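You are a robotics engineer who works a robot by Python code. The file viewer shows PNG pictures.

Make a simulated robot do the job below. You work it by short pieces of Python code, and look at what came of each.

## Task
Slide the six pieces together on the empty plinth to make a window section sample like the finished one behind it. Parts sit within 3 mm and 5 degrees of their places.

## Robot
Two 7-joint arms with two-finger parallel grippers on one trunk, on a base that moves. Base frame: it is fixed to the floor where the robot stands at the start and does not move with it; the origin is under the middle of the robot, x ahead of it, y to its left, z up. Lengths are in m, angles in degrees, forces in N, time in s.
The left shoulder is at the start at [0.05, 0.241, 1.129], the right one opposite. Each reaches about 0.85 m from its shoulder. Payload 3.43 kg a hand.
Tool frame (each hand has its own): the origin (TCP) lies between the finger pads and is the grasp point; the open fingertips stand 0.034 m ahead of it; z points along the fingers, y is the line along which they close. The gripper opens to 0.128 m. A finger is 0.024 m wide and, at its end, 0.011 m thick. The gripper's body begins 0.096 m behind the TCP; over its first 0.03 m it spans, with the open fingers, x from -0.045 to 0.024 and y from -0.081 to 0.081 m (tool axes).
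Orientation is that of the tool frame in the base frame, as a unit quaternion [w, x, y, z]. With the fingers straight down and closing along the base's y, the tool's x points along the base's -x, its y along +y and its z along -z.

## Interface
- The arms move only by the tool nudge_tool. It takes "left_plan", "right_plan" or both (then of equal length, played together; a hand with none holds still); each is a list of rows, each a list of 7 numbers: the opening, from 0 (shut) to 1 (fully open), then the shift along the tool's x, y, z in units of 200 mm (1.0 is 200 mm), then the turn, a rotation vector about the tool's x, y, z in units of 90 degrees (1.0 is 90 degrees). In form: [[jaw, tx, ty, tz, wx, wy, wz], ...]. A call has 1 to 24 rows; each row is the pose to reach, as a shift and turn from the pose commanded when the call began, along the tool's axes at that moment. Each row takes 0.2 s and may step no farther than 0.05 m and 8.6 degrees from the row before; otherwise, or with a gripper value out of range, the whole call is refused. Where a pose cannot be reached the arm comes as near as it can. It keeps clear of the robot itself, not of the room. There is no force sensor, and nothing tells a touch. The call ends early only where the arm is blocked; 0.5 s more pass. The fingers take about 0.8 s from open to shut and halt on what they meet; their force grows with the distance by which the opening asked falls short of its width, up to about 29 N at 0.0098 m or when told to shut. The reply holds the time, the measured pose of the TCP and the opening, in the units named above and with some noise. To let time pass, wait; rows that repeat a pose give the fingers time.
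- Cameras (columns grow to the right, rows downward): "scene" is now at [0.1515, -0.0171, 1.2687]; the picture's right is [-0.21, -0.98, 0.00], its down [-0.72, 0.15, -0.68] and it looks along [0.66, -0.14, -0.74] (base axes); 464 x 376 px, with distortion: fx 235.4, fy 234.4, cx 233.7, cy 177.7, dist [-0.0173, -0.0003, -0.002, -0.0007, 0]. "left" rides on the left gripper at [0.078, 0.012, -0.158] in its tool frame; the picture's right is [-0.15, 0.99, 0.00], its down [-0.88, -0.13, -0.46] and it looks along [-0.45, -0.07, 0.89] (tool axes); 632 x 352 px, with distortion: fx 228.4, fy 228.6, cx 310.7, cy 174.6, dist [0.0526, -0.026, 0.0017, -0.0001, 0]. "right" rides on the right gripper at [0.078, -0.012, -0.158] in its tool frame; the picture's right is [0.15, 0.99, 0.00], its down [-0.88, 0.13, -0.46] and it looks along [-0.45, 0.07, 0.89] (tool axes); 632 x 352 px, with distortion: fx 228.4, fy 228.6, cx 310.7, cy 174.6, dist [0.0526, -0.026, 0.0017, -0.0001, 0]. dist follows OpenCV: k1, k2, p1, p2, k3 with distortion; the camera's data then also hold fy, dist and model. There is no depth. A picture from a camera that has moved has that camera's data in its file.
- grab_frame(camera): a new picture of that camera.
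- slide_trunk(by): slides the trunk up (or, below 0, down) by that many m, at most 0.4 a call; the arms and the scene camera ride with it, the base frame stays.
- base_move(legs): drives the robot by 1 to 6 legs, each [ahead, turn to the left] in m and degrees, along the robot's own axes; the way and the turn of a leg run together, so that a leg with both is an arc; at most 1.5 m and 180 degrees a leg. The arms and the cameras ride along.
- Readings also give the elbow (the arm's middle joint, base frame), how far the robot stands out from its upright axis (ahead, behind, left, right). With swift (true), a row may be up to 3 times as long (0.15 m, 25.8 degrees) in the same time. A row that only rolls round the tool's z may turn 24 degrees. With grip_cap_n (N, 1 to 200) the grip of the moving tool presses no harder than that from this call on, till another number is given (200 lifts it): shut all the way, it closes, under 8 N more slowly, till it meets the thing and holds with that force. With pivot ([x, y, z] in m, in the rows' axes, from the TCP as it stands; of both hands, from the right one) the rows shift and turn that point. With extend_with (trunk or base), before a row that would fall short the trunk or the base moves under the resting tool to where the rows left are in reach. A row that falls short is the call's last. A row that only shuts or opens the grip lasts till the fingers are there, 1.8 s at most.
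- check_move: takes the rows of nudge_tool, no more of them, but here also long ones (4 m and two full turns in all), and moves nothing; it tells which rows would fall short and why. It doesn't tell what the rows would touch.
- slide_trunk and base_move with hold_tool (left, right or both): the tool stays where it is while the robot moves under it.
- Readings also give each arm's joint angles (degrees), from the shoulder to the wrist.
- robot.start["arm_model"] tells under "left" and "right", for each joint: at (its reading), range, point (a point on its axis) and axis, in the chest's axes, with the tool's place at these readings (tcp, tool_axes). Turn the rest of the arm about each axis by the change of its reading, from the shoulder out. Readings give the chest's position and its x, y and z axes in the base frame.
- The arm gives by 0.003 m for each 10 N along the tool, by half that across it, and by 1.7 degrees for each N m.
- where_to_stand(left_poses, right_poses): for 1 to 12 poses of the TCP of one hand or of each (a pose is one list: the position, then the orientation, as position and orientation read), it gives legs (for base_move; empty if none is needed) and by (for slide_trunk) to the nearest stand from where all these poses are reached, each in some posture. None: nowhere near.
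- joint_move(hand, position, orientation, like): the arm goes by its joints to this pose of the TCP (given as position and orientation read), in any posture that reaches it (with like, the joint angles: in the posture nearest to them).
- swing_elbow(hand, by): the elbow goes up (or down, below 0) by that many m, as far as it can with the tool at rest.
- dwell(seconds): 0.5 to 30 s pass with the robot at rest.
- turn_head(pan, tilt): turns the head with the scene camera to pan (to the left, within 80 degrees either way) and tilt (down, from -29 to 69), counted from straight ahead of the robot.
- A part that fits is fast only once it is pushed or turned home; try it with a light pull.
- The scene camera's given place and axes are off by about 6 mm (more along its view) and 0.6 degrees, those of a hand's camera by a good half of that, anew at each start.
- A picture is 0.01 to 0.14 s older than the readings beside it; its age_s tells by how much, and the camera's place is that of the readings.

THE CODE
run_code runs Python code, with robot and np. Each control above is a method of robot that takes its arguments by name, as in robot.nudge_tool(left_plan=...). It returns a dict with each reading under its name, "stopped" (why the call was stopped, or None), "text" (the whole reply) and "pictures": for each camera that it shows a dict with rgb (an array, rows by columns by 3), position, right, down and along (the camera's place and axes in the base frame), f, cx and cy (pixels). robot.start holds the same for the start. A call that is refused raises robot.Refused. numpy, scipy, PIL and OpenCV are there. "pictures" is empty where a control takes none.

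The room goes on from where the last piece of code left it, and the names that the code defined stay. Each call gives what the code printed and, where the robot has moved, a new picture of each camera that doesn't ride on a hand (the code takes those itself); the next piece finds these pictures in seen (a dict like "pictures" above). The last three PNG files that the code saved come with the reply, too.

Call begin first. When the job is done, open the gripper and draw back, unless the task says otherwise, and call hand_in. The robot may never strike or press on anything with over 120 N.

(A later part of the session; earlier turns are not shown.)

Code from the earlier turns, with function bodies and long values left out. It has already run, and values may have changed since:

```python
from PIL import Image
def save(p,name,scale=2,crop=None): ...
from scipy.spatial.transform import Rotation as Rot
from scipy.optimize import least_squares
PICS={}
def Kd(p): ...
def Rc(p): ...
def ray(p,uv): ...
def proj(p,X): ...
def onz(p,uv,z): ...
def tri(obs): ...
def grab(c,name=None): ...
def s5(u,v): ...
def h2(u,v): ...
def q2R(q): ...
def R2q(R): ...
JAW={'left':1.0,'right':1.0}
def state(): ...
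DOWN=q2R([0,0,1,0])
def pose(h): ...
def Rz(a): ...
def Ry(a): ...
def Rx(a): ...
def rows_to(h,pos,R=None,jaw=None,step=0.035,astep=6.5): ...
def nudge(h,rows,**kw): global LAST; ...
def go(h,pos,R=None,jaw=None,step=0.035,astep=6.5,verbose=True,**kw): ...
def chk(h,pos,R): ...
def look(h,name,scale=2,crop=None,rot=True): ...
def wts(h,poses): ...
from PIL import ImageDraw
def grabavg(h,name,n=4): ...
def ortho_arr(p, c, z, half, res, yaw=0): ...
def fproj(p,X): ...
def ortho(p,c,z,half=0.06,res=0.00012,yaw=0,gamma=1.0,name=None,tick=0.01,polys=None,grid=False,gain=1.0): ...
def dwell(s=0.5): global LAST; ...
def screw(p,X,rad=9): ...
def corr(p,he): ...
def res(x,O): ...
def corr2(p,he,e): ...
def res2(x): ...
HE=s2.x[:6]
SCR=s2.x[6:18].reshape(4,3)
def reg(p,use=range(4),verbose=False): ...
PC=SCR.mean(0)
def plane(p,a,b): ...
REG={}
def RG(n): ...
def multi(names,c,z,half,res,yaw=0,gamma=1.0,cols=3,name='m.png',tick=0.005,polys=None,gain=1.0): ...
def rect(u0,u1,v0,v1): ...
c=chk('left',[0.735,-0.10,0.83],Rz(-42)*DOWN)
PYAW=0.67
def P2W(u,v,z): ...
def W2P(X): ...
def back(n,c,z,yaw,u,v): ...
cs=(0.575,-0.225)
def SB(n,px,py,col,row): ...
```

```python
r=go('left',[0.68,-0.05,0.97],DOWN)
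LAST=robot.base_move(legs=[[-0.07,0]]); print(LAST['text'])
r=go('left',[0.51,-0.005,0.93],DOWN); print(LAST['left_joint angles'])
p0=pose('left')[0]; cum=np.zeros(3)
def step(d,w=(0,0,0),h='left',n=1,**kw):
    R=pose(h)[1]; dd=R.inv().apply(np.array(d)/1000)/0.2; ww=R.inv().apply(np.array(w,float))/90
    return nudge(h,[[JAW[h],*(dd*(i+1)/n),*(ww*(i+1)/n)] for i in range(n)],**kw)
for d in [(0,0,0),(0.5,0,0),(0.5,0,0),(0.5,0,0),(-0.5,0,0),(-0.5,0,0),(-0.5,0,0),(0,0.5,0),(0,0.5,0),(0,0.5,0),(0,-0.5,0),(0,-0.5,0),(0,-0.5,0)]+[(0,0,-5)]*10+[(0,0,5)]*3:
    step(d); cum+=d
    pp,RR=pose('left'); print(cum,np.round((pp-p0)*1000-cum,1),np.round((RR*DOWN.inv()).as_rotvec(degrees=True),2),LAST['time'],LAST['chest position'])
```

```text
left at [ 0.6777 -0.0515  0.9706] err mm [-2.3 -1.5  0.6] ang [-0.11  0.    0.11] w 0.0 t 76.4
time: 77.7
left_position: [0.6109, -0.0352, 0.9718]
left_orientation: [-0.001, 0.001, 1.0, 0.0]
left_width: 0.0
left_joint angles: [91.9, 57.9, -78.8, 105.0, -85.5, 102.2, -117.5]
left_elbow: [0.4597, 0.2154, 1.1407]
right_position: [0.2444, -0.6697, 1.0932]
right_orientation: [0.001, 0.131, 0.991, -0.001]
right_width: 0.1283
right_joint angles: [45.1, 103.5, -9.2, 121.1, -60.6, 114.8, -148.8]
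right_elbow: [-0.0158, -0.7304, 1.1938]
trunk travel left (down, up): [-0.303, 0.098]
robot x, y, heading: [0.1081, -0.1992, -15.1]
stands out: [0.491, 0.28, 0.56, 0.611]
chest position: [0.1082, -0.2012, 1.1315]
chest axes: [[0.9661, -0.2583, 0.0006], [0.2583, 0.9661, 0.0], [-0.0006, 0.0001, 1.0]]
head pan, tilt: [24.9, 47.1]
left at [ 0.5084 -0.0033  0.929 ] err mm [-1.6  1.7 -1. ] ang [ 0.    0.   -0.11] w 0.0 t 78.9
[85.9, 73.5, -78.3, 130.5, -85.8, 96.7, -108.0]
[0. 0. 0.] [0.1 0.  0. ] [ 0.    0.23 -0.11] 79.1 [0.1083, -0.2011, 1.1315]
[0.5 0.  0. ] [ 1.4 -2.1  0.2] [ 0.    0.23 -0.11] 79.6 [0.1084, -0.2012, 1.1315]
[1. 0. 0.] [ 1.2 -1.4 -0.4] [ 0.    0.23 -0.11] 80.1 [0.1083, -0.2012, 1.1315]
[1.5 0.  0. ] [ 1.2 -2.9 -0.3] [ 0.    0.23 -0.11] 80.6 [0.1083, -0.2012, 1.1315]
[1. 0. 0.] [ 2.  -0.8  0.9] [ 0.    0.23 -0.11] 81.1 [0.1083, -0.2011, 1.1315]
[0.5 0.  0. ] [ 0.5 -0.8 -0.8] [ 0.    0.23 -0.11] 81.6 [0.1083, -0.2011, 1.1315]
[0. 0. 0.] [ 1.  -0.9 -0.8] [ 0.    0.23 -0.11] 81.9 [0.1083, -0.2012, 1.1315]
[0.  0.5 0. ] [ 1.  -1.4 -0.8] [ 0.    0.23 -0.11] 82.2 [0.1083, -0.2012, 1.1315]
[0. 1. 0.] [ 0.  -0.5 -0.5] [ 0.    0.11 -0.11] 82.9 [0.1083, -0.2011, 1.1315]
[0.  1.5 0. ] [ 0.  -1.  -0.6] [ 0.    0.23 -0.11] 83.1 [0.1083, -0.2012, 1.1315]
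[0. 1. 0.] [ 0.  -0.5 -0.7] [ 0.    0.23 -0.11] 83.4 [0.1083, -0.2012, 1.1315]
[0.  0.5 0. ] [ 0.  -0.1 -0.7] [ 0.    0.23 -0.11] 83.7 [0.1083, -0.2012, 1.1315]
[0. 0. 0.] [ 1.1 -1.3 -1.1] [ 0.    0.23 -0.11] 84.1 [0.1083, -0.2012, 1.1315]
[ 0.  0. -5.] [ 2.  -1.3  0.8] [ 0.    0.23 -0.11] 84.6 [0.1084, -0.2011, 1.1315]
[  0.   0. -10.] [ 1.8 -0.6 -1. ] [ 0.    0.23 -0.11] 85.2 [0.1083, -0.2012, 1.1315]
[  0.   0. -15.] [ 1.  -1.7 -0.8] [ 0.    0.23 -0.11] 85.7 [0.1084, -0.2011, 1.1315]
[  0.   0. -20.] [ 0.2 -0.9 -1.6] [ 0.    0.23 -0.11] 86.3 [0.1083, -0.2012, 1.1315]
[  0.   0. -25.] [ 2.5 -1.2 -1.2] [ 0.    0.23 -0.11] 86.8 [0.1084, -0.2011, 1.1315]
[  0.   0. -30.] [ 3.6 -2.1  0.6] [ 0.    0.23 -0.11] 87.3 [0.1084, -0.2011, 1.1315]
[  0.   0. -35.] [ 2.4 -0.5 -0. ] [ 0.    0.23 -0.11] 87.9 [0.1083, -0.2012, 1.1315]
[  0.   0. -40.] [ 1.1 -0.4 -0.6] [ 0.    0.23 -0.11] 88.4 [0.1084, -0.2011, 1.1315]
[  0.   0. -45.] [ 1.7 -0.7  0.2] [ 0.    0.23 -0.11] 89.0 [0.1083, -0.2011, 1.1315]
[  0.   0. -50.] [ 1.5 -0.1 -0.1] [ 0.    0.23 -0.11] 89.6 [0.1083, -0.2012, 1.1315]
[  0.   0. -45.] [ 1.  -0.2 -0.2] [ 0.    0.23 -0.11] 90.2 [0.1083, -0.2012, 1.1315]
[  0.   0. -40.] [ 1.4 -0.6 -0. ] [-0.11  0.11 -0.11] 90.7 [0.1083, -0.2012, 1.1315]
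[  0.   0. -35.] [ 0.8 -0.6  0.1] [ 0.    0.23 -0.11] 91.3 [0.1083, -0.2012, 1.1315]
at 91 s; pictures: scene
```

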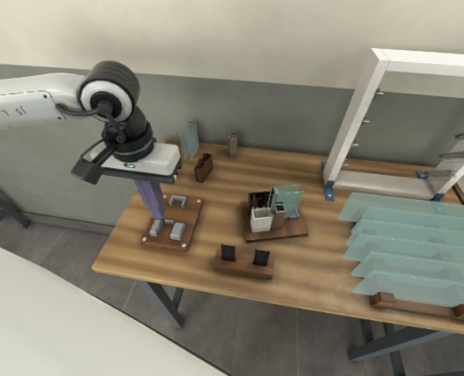

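```python
def camtrans(p):
    q0=corr(p,HE); O=[]
    for j in range(4):
        uv=screw(q0,SCR[j])
        if uv is not None and np.linalg.norm(uv-fproj(q0,SCR[j])[0])<4: O.append((j,uv))
    f=lambda e: np.concatenate([(fproj(corr2(p,HE,np.r_[e,0,0,0]),SCR[j])[0]-uv) for j,uv in O])
    s=least_squares(f,np.zeros(3)); return s.x*1000,len(O)
r=go('left',[0.54,-0.01,0.86],DOWN,jaw=1.0); dwell()
p0=pose('left')[0]; cum=np.zeros(3)
for d in [(0,0,0),(0,0,0),(0.5,0,0),(0.5,0,0),(0.5,0,0),(-0.5,0,0),(-0.5,0,0),(-0.5,0,0),(0,0.5,0),(0,0.5,0),(0,0.5,0),(0,-0.5,0),(0,-0.5,0),(0,-0.5,0)]+[(0,0,-3)]*5+[(0,0,3)]*3:
    step(d); cum+=d
    pp=pose('left')[0]; dwell(); pp2=pose('left')[0]
    e,n=camtrans(grab('left'))
    print(cum,'read',np.round((pp-p0)*1000-cum,1),np.round((pp2-p0)*1000-cum,1),'cam-read',np.round(e,2),n,'true',np.round((pp2-p0)*1000-cum+e,1),LAST['left_joint angles'])
```

```text
left at [ 0.5419 -0.0102  0.8604] err mm [ 1.9 -0.2  0.4] ang [ 0.23 -0.23 -0.11] w 0.1282 t 92.5
[0. 0. 0.] read [0. 0. 0.] [0. 0. 0.] cam-read [-0.14 -0.22  0.2 ] 4 true [-0.1 -0.2  0.2] [78.8, 69.5, -84.7, 123.0, -96.3, 87.9, -111.6]
[0. 0. 0.] read [0.1 0.  0. ] [0.1 0.  0. ] cam-read [-0.13 -0.22  0.16] 4 true [-0.  -0.2  0.2] [78.8, 69.4, -84.7, 123.0, -96.3, 87.9, -111.6]
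[0.5 0.  0. ] read [-2.5 -0.2  2.3] [-2.3 -0.1  2.3] cam-read [-1.42 -0.08  1.07] 4 true [-3.7 -0.2  3.4] [78.9, 69.5, -84.6, 123.3, -96.2, 88.0, -111.5]
[1. 0. 0.] read [-0.6  1.   0.7] [-0.7  0.9  0.7] cam-read [-0.18  1.42  0.22] 4 true [-0.9  2.3  0.9] [78.7, 69.4, -84.7, 123.0, -96.3, 87.9, -111.6]
[1.5 0.  0. ] read [-1.3  0.9  0.7] [-1.2  0.9  0.7] cam-read [-0.2   1.5   0.28] 4 true [-1.4  2.4  1. ] [78.8, 69.4, -84.7, 123.0, -96.3, 87.9, -111.6]
[1. 0. 0.] read [-0.6  0.1 -0.2] [-0.6  0.  -0.3] cam-read [-0.49  0.83 -0.29] 4 true [-1.1  0.8 -0.6] [78.6, 69.4, -84.7, 123.0, -96.5, 87.8, -111.6]
[0.5 0.  0. ] read [-1.3 -0.1  0.6] [-1.2 -0.1  0.6] cam-read [-0.11  0.08 -0.44] 4 true [-1.3 -0.   0.2] [78.6, 69.4, -84.7, 123.1, -96.5, 87.8, -111.5]
[0. 0. 0.] read [-0.7 -0.2  0.7] [-0.7 -0.2  0.7] cam-read [-0.04  0.03 -0.45] 4 true [-0.7 -0.2  0.3] [78.6, 69.4, -84.7, 123.1, -96.5, 87.8, -111.5]
[0.  0.5 0. ] read [-0.7 -0.7  0.7] [-0.7 -0.7  0.7] cam-read [-0.1   0.05 -0.47] 4 true [-0.8 -0.6  0.2] [78.6, 69.4, -84.7, 123.1, -96.5, 87.8, -111.5]
[0. 1. 0.] read [-1.8 -1.2 -1.1] [-1.7 -1.2 -1.2] cam-read [-0.08  0.25  0.26] 4 true [-1.8 -1.  -0.9] [78.6, 69.7, -84.7, 123.4, -96.5, 87.8, -111.5]
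[0.  1.5 0. ] read [-1.4 -0.5  0.4] [-1.4 -0.6  0.4] cam-read [-0.46 -0.97  0.45] 4 true [-1.9 -1.6  0.8] [78.6, 69.6, -84.7, 123.2, -96.5, 87.8, -111.6]
[0. 1. 0.] read [-1.2 -1.  -1.3] [-1.1 -0.9 -1.3] cam-read [-0.21 -0.56 -1.03] 4 true [-1.3 -1.5 -2.3] [78.6, 69.4, -84.7, 123.1, -96.5, 87.8, -111.5]
[0.  0.5 0. ] read [-1.9 -0.9  0.1] [-2.  -0.8  0. ] cam-read [ 1.01 -0.5   0.32] 4 true [-1.  -1.3  0.3] [78.5, 69.5, -84.7, 123.3, -96.5, 87.8, -111.3]
[0. 0. 0.] read [-1.2 -1.8 -1. ] [-1.3 -1.9 -1. ] cam-read [ 1.16  0.44 -0.14] 4 true [-0.1 -1.5 -1.1] [78.4, 69.2, -84.7, 123.3, -96.7, 87.7, -111.2]
[ 0.  0. -3.] read [-1.2 -2.2 -0.7] [-1.2 -2.2 -0.8] cam-read [-0.34  0.74 -0.93] 4 true [-1.5 -1.5 -1.7] [78.1, 69.4, -84.9, 123.2, -97.0, 87.4, -111.3]
[ 0.  0. -6.] read [-1.6 -1.1 -0.1] [-1.5 -1.1 -0.1] cam-read [-0.3  -0.47  0.13] 4 true [-1.8 -1.6  0. ] [77.7, 69.4, -85.1, 123.4, -97.4, 87.0, -111.2]
[ 0.  0. -9.] read [-2.  -0.8 -1.3] [-1.9 -0.9 -1.2] cam-read [-0.27  0.65 -0.32] 4 true [-2.2 -0.3 -1.5] [77.4, 69.4, -85.3, 123.3, -97.8, 86.6, -111.2]
[  0.   0. -12.] read [-0.8 -0.9 -0.7] [-1.  -1.  -0.6] cam-read [-0.22  0.1  -0.29] 4 true [-1.2 -0.9 -0.9] [77.0, 69.2, -85.5, 123.0, -98.2, 86.3, -111.3]
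[  0.   0. -15.] read [-2.4 -0.7 -1. ] [-2.6 -0.8 -0.9] cam-read [-0.03  0.34 -0.64] 4 true [-2.6 -0.5 -1.5] [76.6, 69.2, -85.7, 123.1, -98.6, 85.9, -111.2]
[  0.   0. -12.] read [-2.  -0.9 -0.5] [-2.  -0.9 -0.4] cam-read [-0.67  1.09 -1.42] 4 true [-2.7  0.2 -1.8] [77.0, 69.3, -85.3, 123.1, -98.1, 86.4, -111.2]
[ 0.  0. -9.] read [-2.8 -1.1 -1.2] [-2.7 -1.1 -1.2] cam-read [ 0.35  0.83 -0.58] 4 true [-2.3 -0.3 -1.8] [77.3, 69.3, -85.1, 123.2, -97.8, 86.7, -111.2]
[ 0.  0. -6.] read [-1.6 -1.7 -0.7] [-1.6 -1.7 -0.7] cam-read [ 0.36 -0.3  -0.88] 4 true [-1.2 -2.  -1.6] [77.5, 69.4, -84.9, 123.3, -97.5, 87.0, -111.2]
at 114 s; pictures: scene
```

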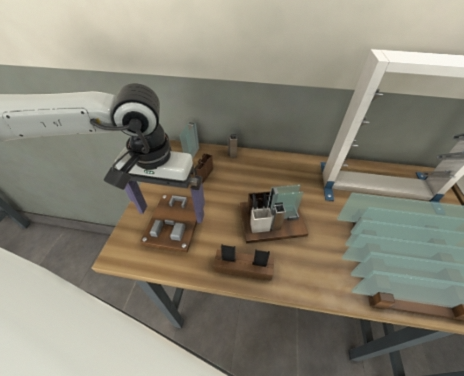

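```python
# nominal camera in tool
Rs=[];ts=[]
for n,p in PICS.items():
    if p.get('hand')=='left' and n.startswith(('C','P')):
        tp,tR=p['tcp']; Rs.append((tR.inv()*Rot.from_matrix(Rc(p))).as_quat()); ts.append(tR.inv().apply(p['position']-tp))
R_tc=Rot.from_quat(Rs).mean(); t_tc=np.mean(ts,0); print(t_tc,np.std(ts,0),R_tc.as_matrix().T)
R_tcc=R_tc*Rot.from_rotvec(HE[3:]); t_tcc=t_tc+R_tc.apply(HE[:3])
def toolof(q):   # true tool pose from a corrected camera
    R=Rot.from_matrix(Rc(q))*R_tcc.inv(); return np.array(q['position'])-R.apply(t_tcc),R
def intool(p):   # camera in a 'hand frame' H: origin TCP, axes = base axes when tool is DOWN
    q=dict(p); q['position']=DOWN.apply(t_tcc); q['right'],q['down'],q['along']=(DOWN*R_tcc).as_matrix().T; return q
def frame(c,yaw,u,v):
    a=np.radians(yaw); return np.array([c[0]+(u*np.cos(a)-v*np.sin(a))/1000,c[1]+(u*np.sin(a)+v*np.cos(a))/1000])
def slotL(u0,v0,sg): # T-slot on face v=v0, opening towards sg
    return [rect(u0+s*3.6,u0+s*5.5,v0,v0+sg*6.3) for s in (1,-1)]+[rect(u0+s*1.8,u0+s*3.6,v0+sg*4.3,v0+sg*6.3) for s in (1,-1)]
BROWN=[rect(-20,20,-10,10),rect(-18,18,-8,8),rect(20,46.6,-4,10),rect(31.2,46.6,-10.4,-4)]+slotL(12.5,-10,-1)+slotL(-12.5,-10,-1)
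WHITE=[rect(-20,20,-13,13),rect(-18,18,-11,11)]+slotL(12.5,13,1)+slotL(-12.5,13,1)+[rect(20,26.3,-1.6+s*3.6,-1.6+s*5.5) for s in (1,-1)]+[rect(24.3,26.3,-1.6+s*1.8,-1.6+s*3.6) for s in (1,-1)]
def snap(name,n=4):
    p=grabavg('left',name,n); REG.pop(name,None); REG[name]=reg(p,verbose=True); return REG[name]
r=go('left',[0.56,-0.01,0.95],DOWN)
r=go('left',[0.66,-0.03,0.95],Rz(85)*DOWN,jaw=0.42)
cB=np.array([0.7253,-0.0455]); g=frame(cB,166,0,-3.1)
c=chk('left',[*g,0.92],Rz(166)*DOWN)
r=go('left',[*g,0.92],Rz(166)*DOWN); dwell()
q=snap('B0'); save(q,'a.png',2)
ortho(q,cB,0.831,(0.055,0.03),0.0001,yaw=166,gamma=0.8,gain=1.6,name='o.png',tick=0.005,polys=BROWN); print(LAST['text'])
```

```text
[ 0.078   0.0113 -0.1585] [0.0006 0.001  0.0007] [[-0.1464  0.9892 -0.0003]
 [-0.8805 -0.1304 -0.4557]
 [-0.4508 -0.0665  0.8902]]
left at [ 0.5612 -0.01    0.952 ] err mm [1.2 0.  2. ] ang [-0.34  0.11 -0.11] w 0.1282 t 115.7
left at [ 0.6597 -0.0281  0.9463] err mm [-0.3  1.9 -3.7] ang [ 0.32 -0.18  0.06] w 0.0542 t 119.1
every row is in reach
left at [ 0.725  -0.0423  0.9213] err mm [-1.   0.2  1.3] ang [-0.11  0.01  0.33] w 0.0542 t 122.2
reg [2, 3] [0.24 0.33 0.35] [ 0.03 -0.   -0.23] res px [-0.1  -0.06  0.08  0.06]
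time: 122.7
left_position: [0.7251, -0.0422, 0.9214]
left_orientation: [0.001, 0.993, -0.121, 0.001]
left_width: 0.0542
left_joint angles: [87.0, 44.0, -80.7, 74.0, -94.0, 96.3, 30.8]
left_elbow: [0.4975, 0.1538, 1.1247]
right_position: [0.2445, -0.6697, 1.093]
right_orientation: [0.001, 0.131, 0.991, -0.001]
right_width: 0.1283
right_joint angles: [46.2, 103.3, -10.4, 121.4, -60.9, 114.8, -148.7]
right_elbow: [-0.021, -0.7327, 1.1959]
trunk travel left (down, up): [-0.303, 0.098]
robot x, y, heading: [0.1077, -0.1991, -15.1]
stands out: [0.656, 0.28, 0.507, 0.612]
chest position: [0.1087, -0.2007, 1.1342]
chest axes: [[0.9661, -0.2583, 0.0], [0.2583, 0.9661, 0.0], [0.0, 0.0, 1.0]]
head pan, tilt: [24.9, 47.1]
at 123 s; pictures: scene, a.png, o.png
```

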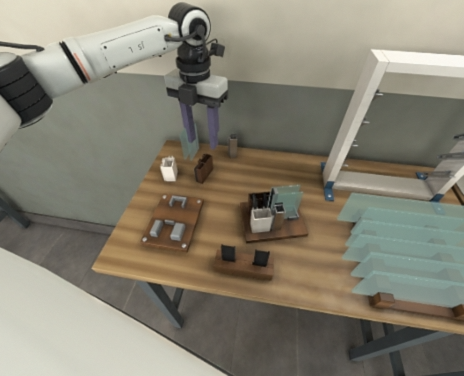

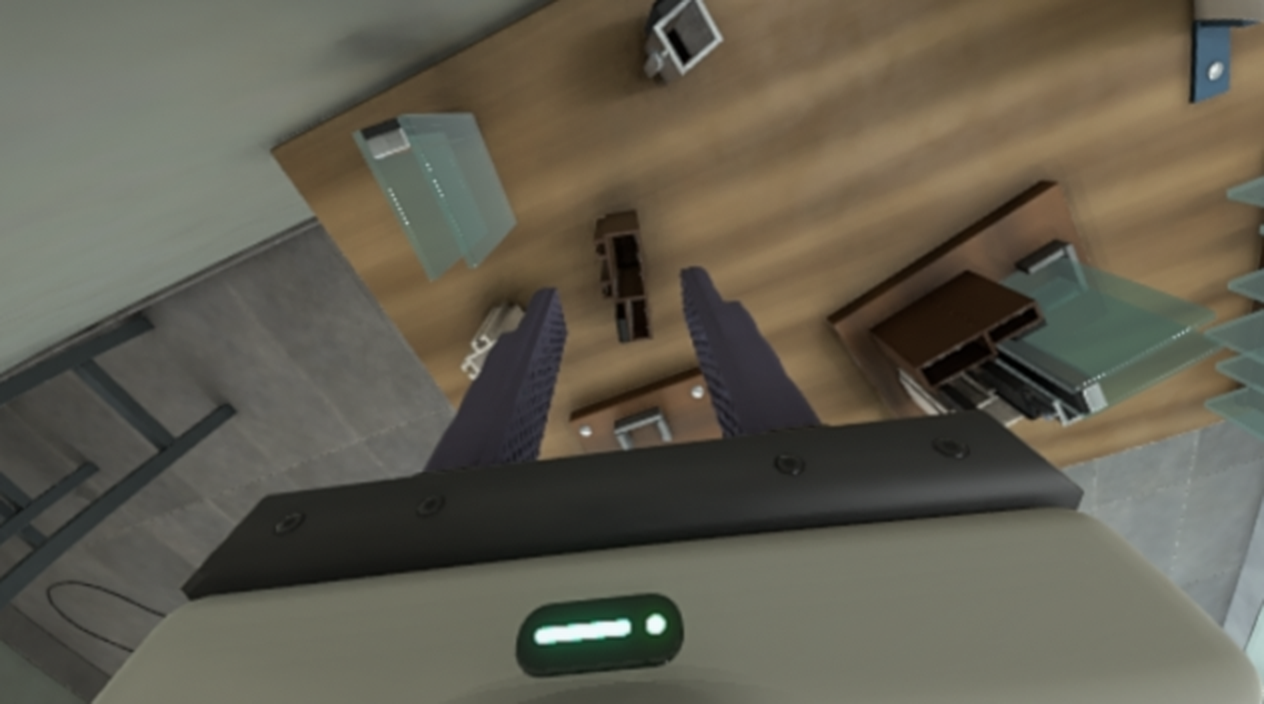

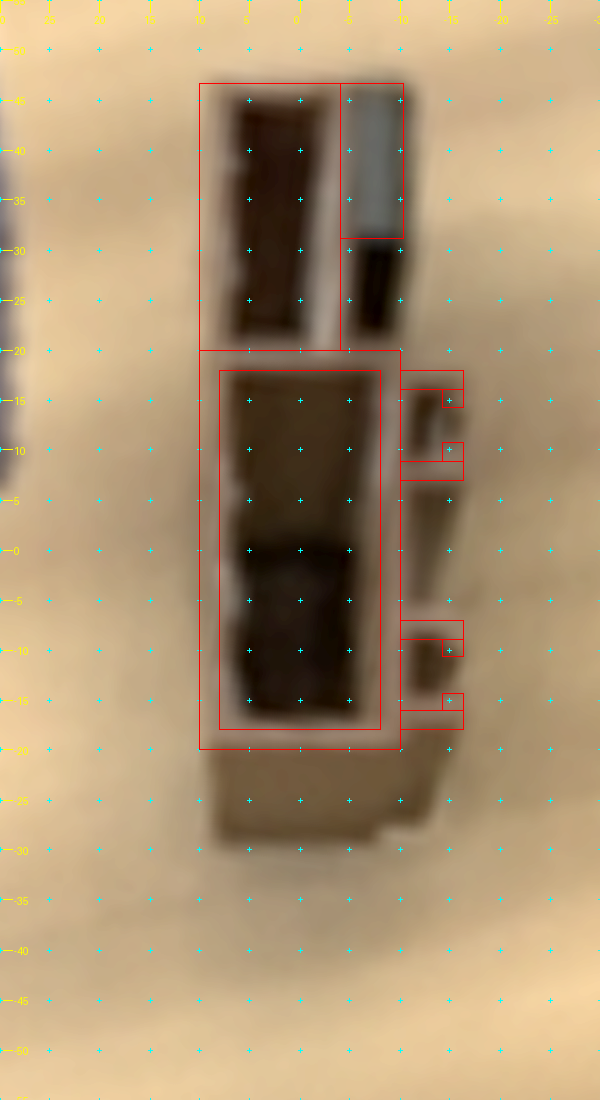

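```python
r=go('left',[*g,0.837],Rz(166)*DOWN,step=0.015)
q=snap('B1'); print(toolof(q)[0])
def grip(j,cap=None,n=1):
    kw={} if cap is None else dict(grip_cap_n=cap)
    r=nudge('left',[[j,0,0,0,0,0,0]]*n,**kw); print('width',r['left_width'],r['left_position']); return r
grip(0,15); dwell(1.0); print(LAST['left_width'])
q=snap('B2'); print(toolof(q)[0])
step((0,0,15),n=3); dwell()
q=snap('B3'); save(q,'a.png',2); print(toolof(q)[0],LAST['left_width'])
ortho(intool(q),(0,0.0031),-0.006,(0.055,0.03),0.0001,yaw=0,gamma=0.8,gain=1.6,name='o.png',tick=0.005,polys=BROWN)
```

```text
left at [ 0.7254 -0.0437  0.8393] err mm [-0.6 -1.2  2.3] ang [-0.13 -0.1   0.11] w 0.0542 t 125.0
no screws
[ 0.7244 -0.0435  0.8389]
width 0.0257 [0.7254, -0.0436, 0.8394]
0.0256
no screws
[ 0.7245 -0.0434  0.839 ]
no screws
[ 0.7259 -0.0425  0.8528] 0.0256
at 129 s; pictures: scene, a.png, o.png
```

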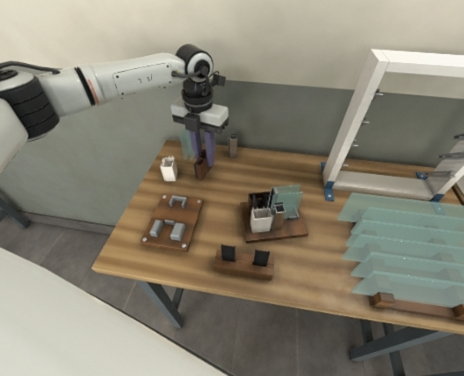

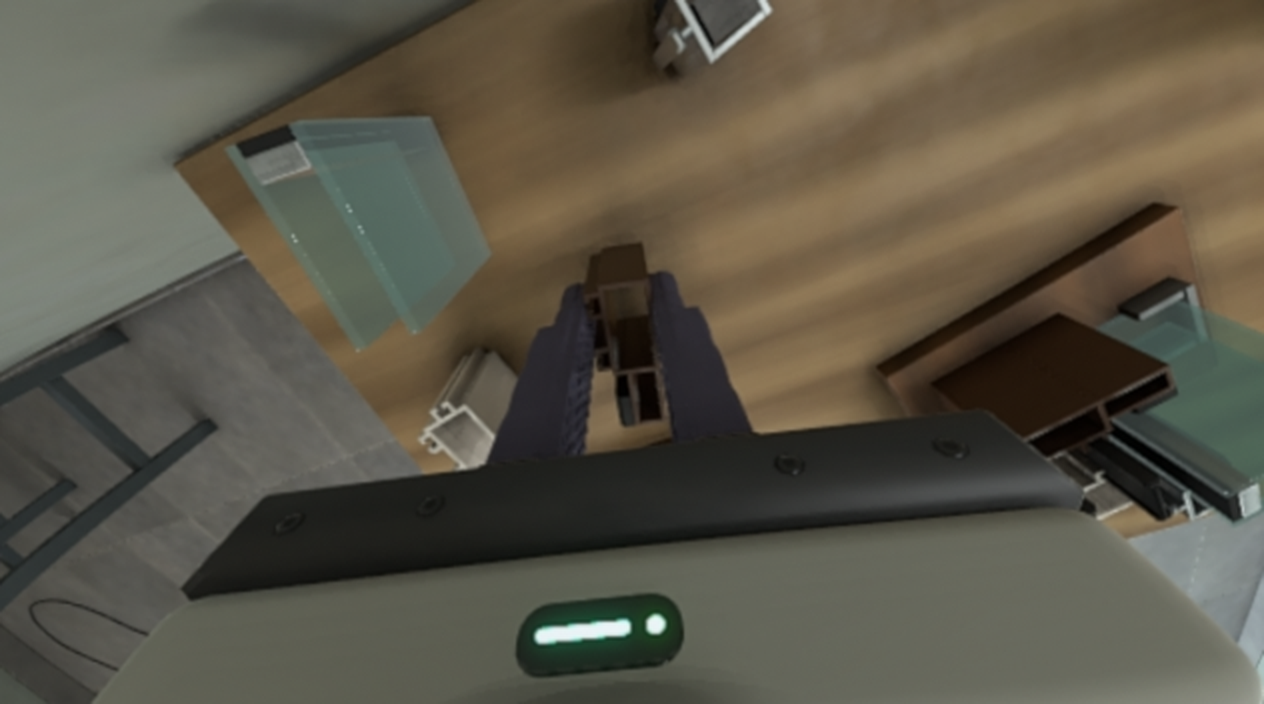

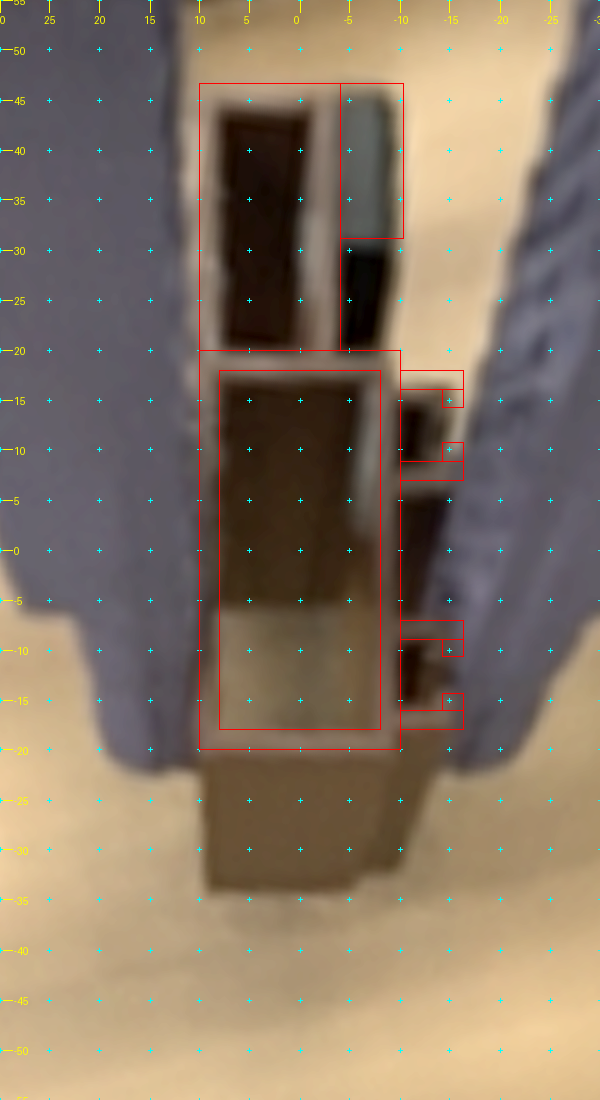

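```python
from scipy.ndimage import map_coordinates, gaussian_filter1d
def bx(u0,u1,v0,v1,z0,z1): return [min(u0,u1),max(u0,u1),min(v0,v1),max(v0,v1),min(z0,z1),max(z0,z1)]
def tube(u0,u1,v0,v1,t,z0,z1): return [bx(u0,u0+t,v0,v1,z0,z1),bx(u1-t,u1,v0,v1,z0,z1),bx(u0,u1,v0,v0+t,z0,z1),bx(u0,u1,v1-t,v1,z0,z1)]
def slotB(u0,v0,sg,z0,z1): return [bx(u0+s*3.6,u0+s*5.5,v0,v0+sg*6.3,z0,z1) for s in (1,-1)]+[bx(u0+s*1.8,u0+s*3.6,v0+sg*4.3,v0+sg*6.3,z0,z1) for s in (1,-1)]
def mkB(H): return np.array(tube(-20,20,-10,10,2,-H,0)+tube(18,46.6,-4,10,2,-H,0)+[bx(31.2,46.6,-10.4,-4,-H,0)]+slotB(12.5,-10,-1,-H,0)+slotB(-12.5,-10,-1,-H,0))/1000
def mkW(H): return np.array(tube(-20,20,-13,13,2,-H,0)+slotB(12.5,13,1,-H,0)+slotB(-12.5,13,1,-H,0)+[bx(20,26.3,-1.6+s*3.6,-1.6+s*5.5,-H,0) for s in (1,-1)]+[bx(24.3,26.3,-1.6+s*1.8,-1.6+s*3.6,-H,0) for s in (1,-1)])/1000
def inside(B,X): return ((X[:,None,:]>B[None,:,0::2])&(X[:,None,:]<B[None,:,1::2])).all(2).any(1)
def edgepts(B,ds=0.0012):
    P=[];D=[]
    for b in B:
        lo,hi=b[0::2],b[1::2]
        for ax in range(3):
            o=[a for a in range(3) if a!=ax]; L=hi[ax]-lo[ax]; n=max(1,int(L/ds))
            for c0 in (lo,hi):
                for c1 in (lo,hi):
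                    X=np.zeros((n,3)); X[:,ax]=lo[ax]+(np.arange(n)+.5)*L/n; X[:,o[0]]=c0[o[0]]; X[:,o[1]]=c1[o[1]]
                    cnt=0
                    for s0 in (-1,1):
                        for s1 in (-1,1):
                            e=np.zeros(3); e[o[0]]=s0*1e-4; e[o[1]]=s1*1e-4; cnt=cnt+inside(B,X+e).astype(int)
                    k=cnt==1
                    P.append(X[k]); D.append(np.tile(np.eye(3)[ax],(k.sum(),1)))
    P=np.vstack(P);D=np.vstack(D); _,i=np.unique(np.round(P*2500),axis=0,return_index=True)
    return P[i],D[i]
def hits(B,o,X):
    d=X-o; d[np.abs(d)<1e-12]=1e-12
    t0=(B[None,:,0::2]+3e-5-o)/d[:,None,:]; t1=(B[None,:,1::2]-3e-5-o)/d[:,None,:]
    tn=np.minimum(t0,t1).max(2); tf=np.maximum(t0,t1).min(2)
    return ((tn<tf)&(tn<0.999)&(tf>0)).any(1)
def fingers(w):  # in hand frame H (z up)
    return np.array([bx(-.0125,.0125,s*w/2,s*(w/2+.012),-.0345,.006) for s in (1,-1)]+[bx(-.0125,.0125,s*w/2,s*(w/2+.019),.004,.1) for s in (1,-1)]+[bx(-.027,.045,-.083,.083,.094,.2)])
def handpose(q):
    t,R=toolof(q); return t,R*DOWN.inv()
def visible(q,B,P,T,occ=()):
    t,R=T; ok=~hits(B,R.inv().apply(q['position']-t),P.copy()); W=R.apply(P)+t
    for Bo,(to,Ro) in occ: ok&=~hits(Bo,Ro.inv().apply(q['position']-to),Ro.inv().apply(W-to))
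    uv=fproj(q,W); H,Wd=q['rgb'].shape[:2]
    return ok&(uv[:,0]>4)&(uv[:,0]<Wd-5)&(uv[:,1]>4)&(uv[:,1]<H-5)
def efit(views,B,T,sig=(3,3,3,1,1,3),rng=(2.5,1.5,1.2,1.0),sel=None,gam=0.7,thr=1.5,verbose=True):
    # views: list of (q,occ)
    P,D=edgepts(B)
    if sel is not None: k=sel(P*1000,D); P,D=P[k],D[k]
    t0,R0_=T; x=np.zeros(6); sg=np.r_[np.array(sig[:3])/1000,np.radians(sig[3:])]
    def TT(x): return t0+x[:3],Rot.from_rotvec(x[3:])*R0_
    for rg in rng:
        t,R=TT(x); M=[]
        for q,occ in views:
            k=visible(q,B,P,(t,R),occ); Pk=P[k]
            uv=fproj(q,R.apply(Pk)+t); d=fproj(q,R.apply(Pk+D[k]*1e-3)+t)-uv; ln=np.linalg.norm(d,axis=1); d/=ln[:,None]; nrm=np.c_[-d[:,1],d[:,0]]
            s=np.arange(-rg-1,rg+1.01,0.1); im=255*(q['rgb']/255.)**gam; prof=0
            for a in (-0.7,0,0.7):
                S=uv[:,None]+s[None,:,None]*nrm[:,None]+a*d[:,None]
                prof=prof+np.stack([map_coordinates(im[...,c],[S[...,1],S[...,0]],order=3,mode='nearest') for c in range(3)],-1)/3
            gm=np.linalg.norm(gaussian_filter1d(prof,2.5,axis=1,order=1),axis=2)*10/np.sqrt(3)
            gm=gm[:,10:-10]; s=s[10:-10]; i=(gm*np.exp(-0.5*(s/(1.5*rg))**2)).argmax(1)
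            for _ in range(5):
                ii=np.clip(i,1,len(s)-2); ar=np.arange(len(i)); i=np.clip(i+np.where(gm[ar,ii+1]>gm[ar,ii],1,np.where(gm[ar,ii-1]>gm[ar,ii],-1,0)),0,len(s)-1)
            g=gm[np.arange(len(i)),i]; ok=(i>0)&(i<len(s)-1)&(g>thr)
            M.append((q,Pk[ok],(uv+s[i][:,None]*nrm)[ok],nrm[ok],(np.minimum(g/10,1)*np.sqrt(np.minimum(ln,1)))[ok]))
        def f(x):
            t,R=TT(x); return np.concatenate([((fproj(q,R.apply(Pk)+t)-m)*n).sum(1)*w/0.6 for q,Pk,m,n,w in M]+[x/sg])
        s_=least_squares(f,x,loss='soft_l1',f_scale=0.7,x_scale=sg); x=s_.x
    t,R=TT(x)
    if verbose: print('fit t',np.round(t*1000,2),'rot',np.round(R.as_euler('xyz',degrees=True),2),'n',len(s_.fun)-6,'med',np.round(np.median(np.abs(s_.fun[:-6]))*0.6,2))
    return t,R
def show(q,items,name='o.png',sc=8,pad=12,gamma=0.7,gain=1.2,box=None):
    U=[]
    for B,T,occ in items:
        P,D=edgepts(B,0.0008); k=visible(q,B,P,T,occ); U.append(fproj(q,T[1].apply(P[k])+T[0]))
    A=np.vstack(U)
    if box is None: box=(max(0,int(A[:,0].min()-pad)),max(0,int(A[:,1].min()-pad)),int(A[:,0].max()+pad),int(A[:,1].max()+pad))
    a=np.clip(gain*255*(q['rgb']/255.)**gamma,0,255).astype(np.uint8)
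    im=Image.fromarray(a).crop(box); im=im.resize((im.width*sc,im.height*sc),Image.BICUBIC); raw=im.copy(); d=ImageDraw.Draw(im)
    for uv,col in zip(U,['red','lime','cyan','yellow','magenta','blue','orange']):
        for u,v in uv: x=(u-box[0]+.5)*sc;y=(v-box[1]+.5)*sc; d.rectangle([x-.6,y-.6,x+.4,y+.4],fill=col)
    out=Image.fromarray(np.hstack([np.array(raw),np.array(im)]))
    if name: out.save(name)
    return out
I3=Rot.identity(); O3=np.zeros(3)
MB=mkB(56); MW=mkW(56)
qh=intool(PICS['B3']); occH=[(fingers(0.0262),(O3,I3))]
TB=efit([(qh,occH)],MB,(np.array([0,0.0039,-0.008]),I3),sig=(2,2,1,0.5,0.5,2))
show(qh,[(MB,TB,occH)],sc=9)
```

```text
fit t [ 0.74  3.26 -8.55] rot [ 0.34 -0.34  0.11] n 485 med 0.22
at 129 s; pictures: o.png
```

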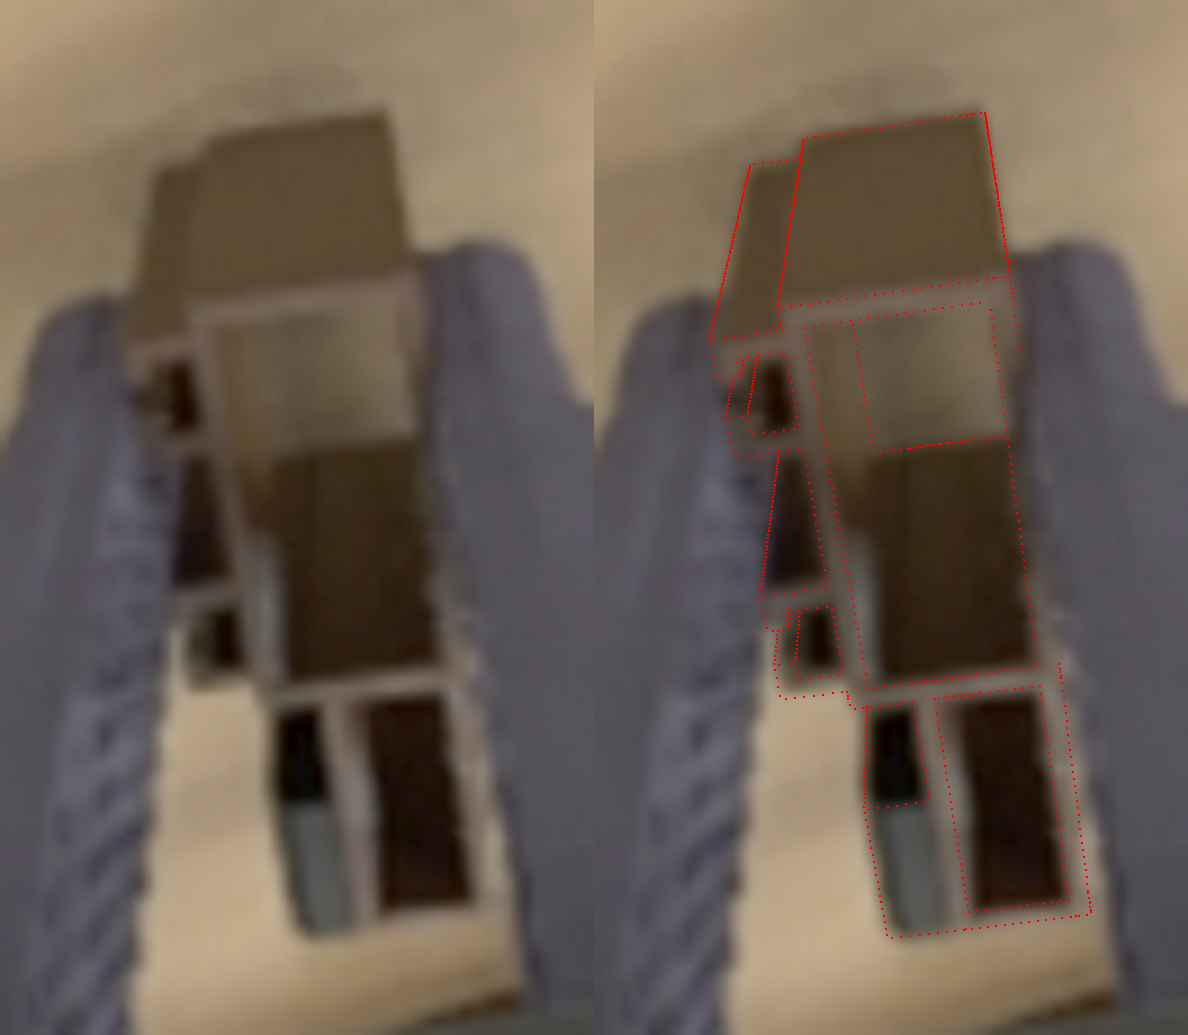

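```python
def target_hand(Tw,Th):  # piece world pose, piece-in-hand pose -> TCP pos, tool R
    RH=Tw[1]*Th[1].inv(); return Tw[0]-RH.apply(Th[0]),RH*DOWN
def piece_world(q,Th):
    t,RH=handpose(q); return t+RH.apply(Th[0]),RH*Th[1]
def report(q,Th,Tw,H):
    t,R=piece_world(q,Th); b=t+R.apply([0,0,-H]); Rp=Rz(PYAW)
    eb=Rp.inv().apply(b-(Tw[0]-[0,0,H]))*1000; et=Rp.inv().apply(t-Tw[0])*1000; er=(Tw[1].inv()*R).as_rotvec(degrees=True)
    print('bottom err',np.round(eb,2),'top err',np.round(et,2),'rot',np.round(er,2)); return eb,er
ZP=0.790
TwB=(P2W(-34.05,27.1,ZP+0.056),Rz(PYAW))
r=go('left',[*g,0.96],Rz(166)*DOWN,step=0.025)
r=go('left',[0.62,-0.01,0.96],Rz(85)*DOWN)
P,R=target_hand(TwB,TB); print(P)
r=go('left',P+[0,0,0.08],R)
r=go('left',P+[0,0,0.027],R,step=0.02); dwell()
q=snap('B4'); report(q,TB,TwB,0.056); save(q,'a.png',2)
TB2=efit([(intool(q),occH)],MB,TB,sig=(2,2,1,0.5,0.5,2)); print(LAST['left_joint angles'],LAST['left_width'])
```

```text
left at [ 0.7227 -0.0423  0.9631] err mm [-3.3  0.2  3.1] ang [-0.13 -0.1   0.11] w 0.0256 t 130.9
left at [ 0.6236 -0.0095  0.9584] err mm [ 3.6  0.5 -1.6] ang [ 0.11  0.56 -0.19] w 0.0256 t 133.9
[0.5064 0.0149 0.8546]
left at [0.5054 0.0147 0.9345] err mm [-1.  -0.2 -0.1] ang [ 0.11 -0.22  0.13] w 0.0256 t 137.0
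left at [0.5046 0.0153 0.8789] err mm [-1.8  0.4 -2.7] ang [ 0.11 -0.22  0.13] w 0.0256 t 138.0
reg [0, 1] [0.05 0.63 0.03] [ 0.14 -0.01 -0.02] res px [ 0.02  0.02 -0.   -0.02]
bottom err [-1.5   0.69 25.17] top err [-1.69  0.4  25.17] rot [ 0.29 -0.19  0.09]
fit t [ 0.51  3.28 -8.14] rot [ 0.54 -0.48  0.1 ] n 477 med 0.17
[76.3, 77.8, -79.5, 131.5, -93.9, 89.7, -110.9] 0.0256
at 139 s; pictures: scene, a.png
```

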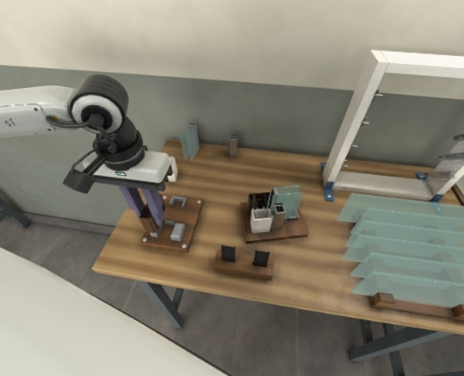

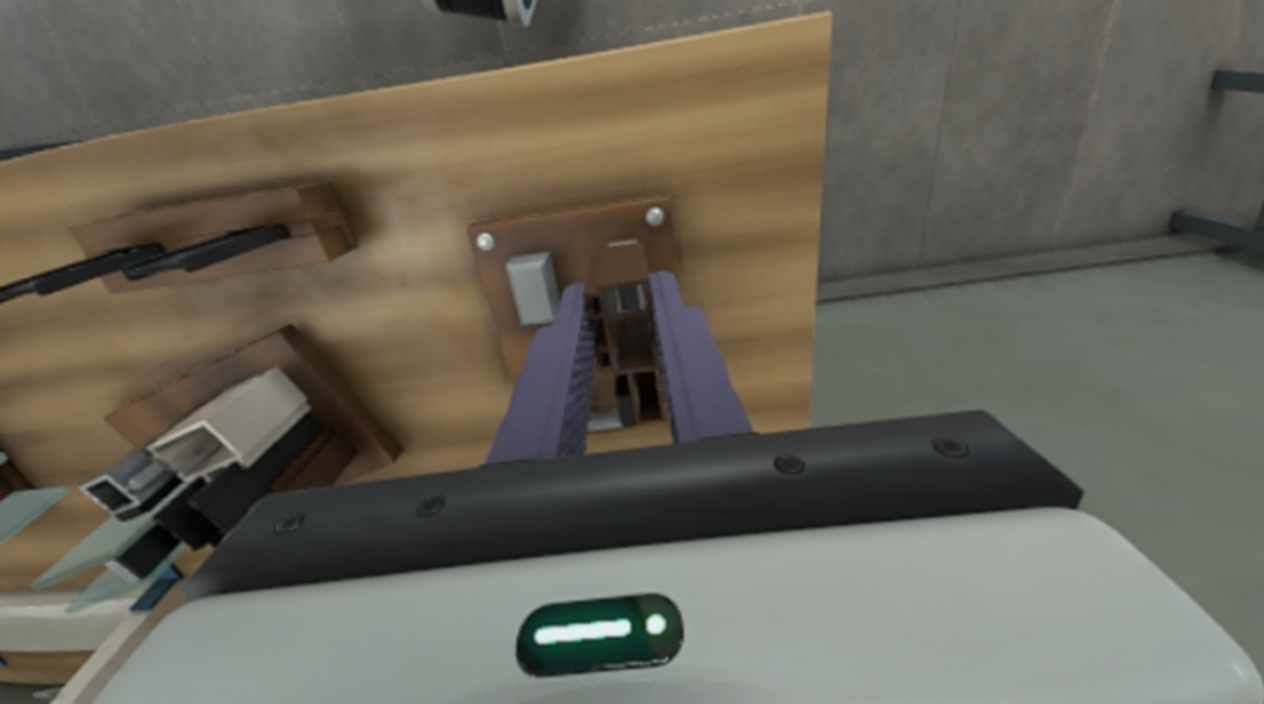

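```python
def measure(Th,Tw,H,n=2,regf=None):
    p=grabavg('left','tmp',n); q=(regf or reg)(p); REG['tmp']=q
    t,R=piece_world(q,Th); b=t+R.apply([0,0,-H]); Rp=Rz(PYAW)
    return Rp.inv().apply(b-(Tw[0]-[0,0,H]))*1000,(Tw[1].inv()*R).as_rotvec(degrees=True),q
class Servo:
    # keeps a running estimate of where the commanded pose is (plinth axes, mm, relative to the goal)
    def __init__(s,Th,Tw,H,regf=None):
        s.Th,s.Tw,s.H,s.regf=Th,Tw,H,regf; s.cum=np.zeros(3); s.b=[]; s.obs()
    def obs(s,learn=True):
        s.e,s.r,s.q=measure(s.Th,s.Tw,s.H,regf=s.regf)
        if learn: s.b.append(s.e-s.cum)
        print('  err',np.round(s.e,2),'rot',np.round(s.r,2),'cmd~',np.round(s.cmd(),2),'w',LAST['left_width'])
    def cmd(s): return s.cum+np.mean(s.b[-6:],0)
    def move(s,goal,learn=True,n=1,w=(0,0,0)):
        d=np.array(goal,float)-s.cmd(); r=step(Rz(PYAW).apply(d),w=w,n=n); s.cum+=d; dwell(); s.obs(learn); return r
    def settle(s,z,tol=0.5,tries=8,xy=(0,0)):
        for i in range(tries):
            s.move((xy[0],xy[1],z+(0.7 if i%2 else 0)))
            if i>=1 and np.abs(s.e[:2]-xy).max()<tol: return True
        return False
TB=TB2
sv=Servo(TB,TwB,0.056); sv.settle(22,0.7)
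sv.move((0,0,12),learn=False,n=3)
efit([(intool(sv.q),occH)],MB,TB,sig=(2,2,3,0.5,2,2)); save(sv.q,'a.png',4,(200,70,420,230))
```

```text
err [-1.61  0.91 25.62] rot [ 0.49 -0.34  0.09] cmd~ [-1.61  0.91 25.62] w 0.0256
  err [ 0.5   0.3  22.34] rot [ 0.4  -0.23  0.11] cmd~ [ 0.25  0.15 22.17] w 0.0256
  err [ 0.58 -0.69 23.41] rot [ 0.42 -0.36  0.16] cmd~ [ 0.19 -0.23 22.94] w 0.0256
  err [ 1.53  0.64 14.08] rot [ 0.41 -0.29  0.09] cmd~ [ 0.  0. 12.] w 0.0256
fit t [ 0.62  3.31 -8.26] rot [ 0.25 -0.38 -0.03] n 485 med 0.16
at 142 s; pictures: scene, a.png
```

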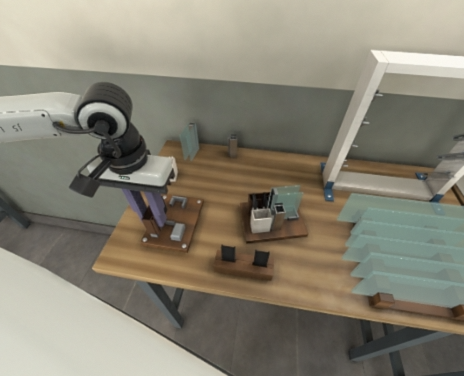

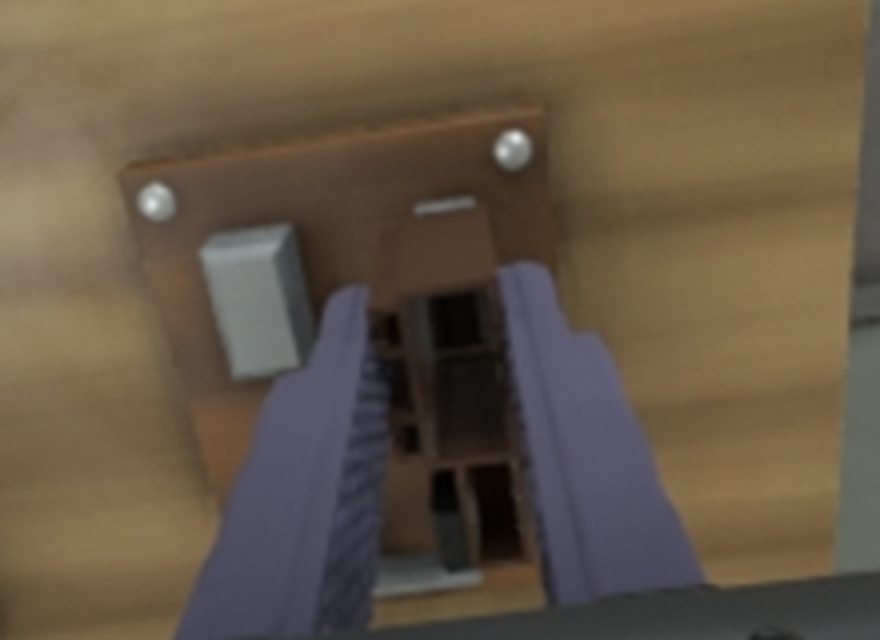

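```python
sv.move((-0.5,-0.2,7),learn=False,n=2)
efit([(intool(sv.q),occH)],MB,TB,sig=(2,2,3,0.5,2,2)); save(sv.q,'a.png',4,(200,70,420,230))
```

```text
err [0.87 0.5  9.04] rot [ 0.4  -0.45  0.15] cmd~ [-0.5 -0.2  7. ] w 0.0256
fit t [ 0.13  3.38 -7.12] rot [ 0.14  0.42 -0.03] n 476 med 0.18
at 143 s; pictures: scene, a.png
```

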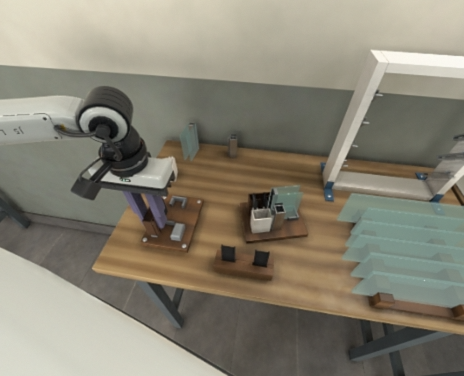

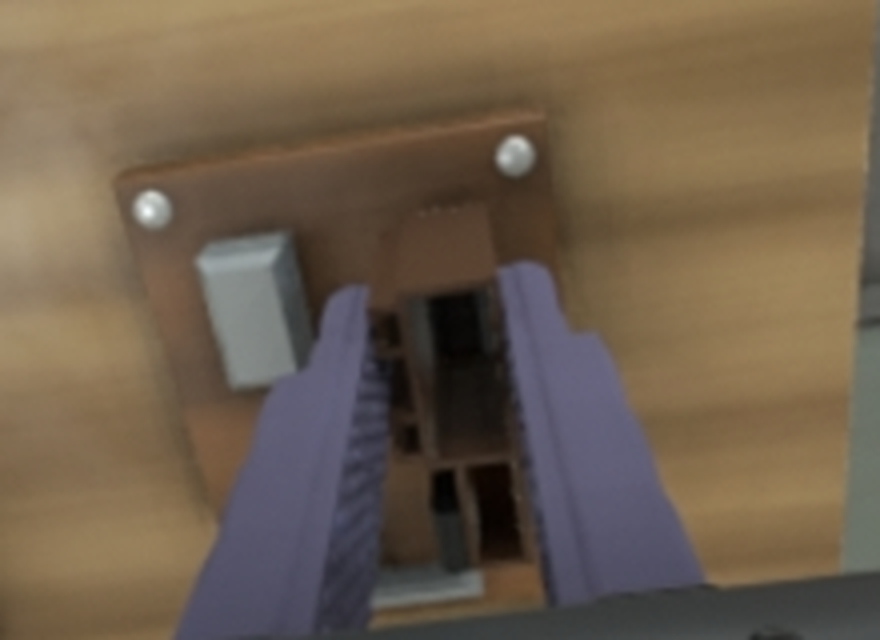

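```python
sv.move((-1.2,-0.3,1.5),learn=False,n=2)
T_=efit([(intool(sv.q),occH)],MB,TB,sig=(2,2,3,0.5,2,2)); report(sv.q,T_,TwB,0.056); save(sv.q,'a.png',4,(200,70,420,230))
```

```text
err [ 0.92 -0.15  1.95] rot [ 0.42 -0.32  0.09] cmd~ [-1.2 -0.3  1.5] w 0.0256
fit t [ 0.41  3.38 -7.86] rot [ 0.24 -0.02 -0.13] n 476 med 0.16
bottom err [ 0.36 -0.35  2.23] top err [ 0.5  -0.46  2.23] rot [ 0.12  0.14 -0.14]
at 144 s; pictures: scene, a.png
```

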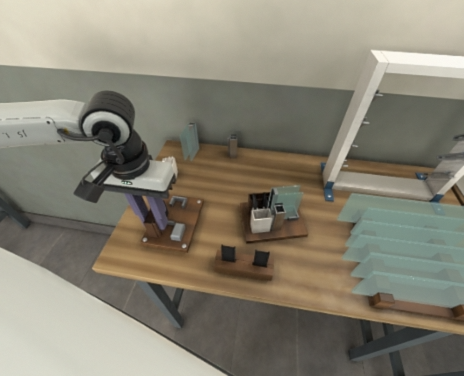

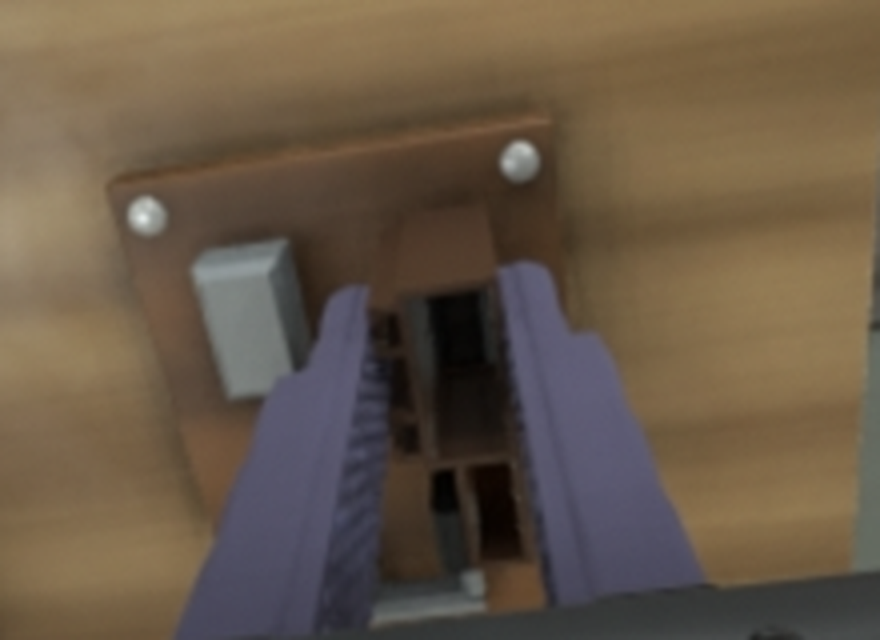

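```python
sv.move((-1.2,-0.3,-1.0),learn=False,n=1)
T_=efit([(intool(sv.q),occH)],MB,TB,sig=(2,2,3,0.5,2,2)); report(sv.q,T_,TwB,0.056)
grip(0.36); dwell()
def occ_of(q,w=None): return [(fingers(LAST['left_width'] if w is None else w),handpose(q))]
q=snap('B5'); o5=occ_of(q)
step((0,0,50),n=4); grip(1.0); step((35,-10,0),n=2); dwell()
q=snap('B6'); o6=occ_of(q)
TBw=efit([(RG('B5'),o5),(RG('B6'),o6)],MB,TwB,sig=(2,2,3,1,1,2)); print(W2P(TBw[0]))
show(q,[(MB,TBw,o6)],sc=8)
```

```text
err [ 0.9  -0.11  0.23] rot [ 0.45 -0.14  0.1 ] cmd~ [-1.2 -0.3 -1. ] w 0.0256
fit t [ 0.54  3.4  -8.19] rot [ 0.1  -0.27 -0.18] n 487 med 0.14
bottom err [ 0.72 -0.41  0.17] top err [ 0.8  -0.42  0.17] rot [ 0.02  0.08 -0.18]
width 0.0454 [0.5083, 0.012, 0.8537]
reg [0, 1, 2] [ 0.42  0.24 -1.2 ] [0.06 0.07 0.01] res px [-0.02  0.09  0.01 -0.03  0.02 -0.07]
width 0.1277 [0.5068, 0.0119, 0.9056]
reg [0, 1, 2, 3] [-0.07  0.12  0.09] [ 0.07  0.03 -0.02] res px [-0.01  0.04 -0.05 -0.05  0.02  0.05  0.05 -0.05]
fit t [507.13  18.09 844.59] rot [-0.08 -0.31  0.57] n 1167 med 0.15
[-34.0296  27.0712   0.8446]
at 151 s; pictures: scene, o.png
```

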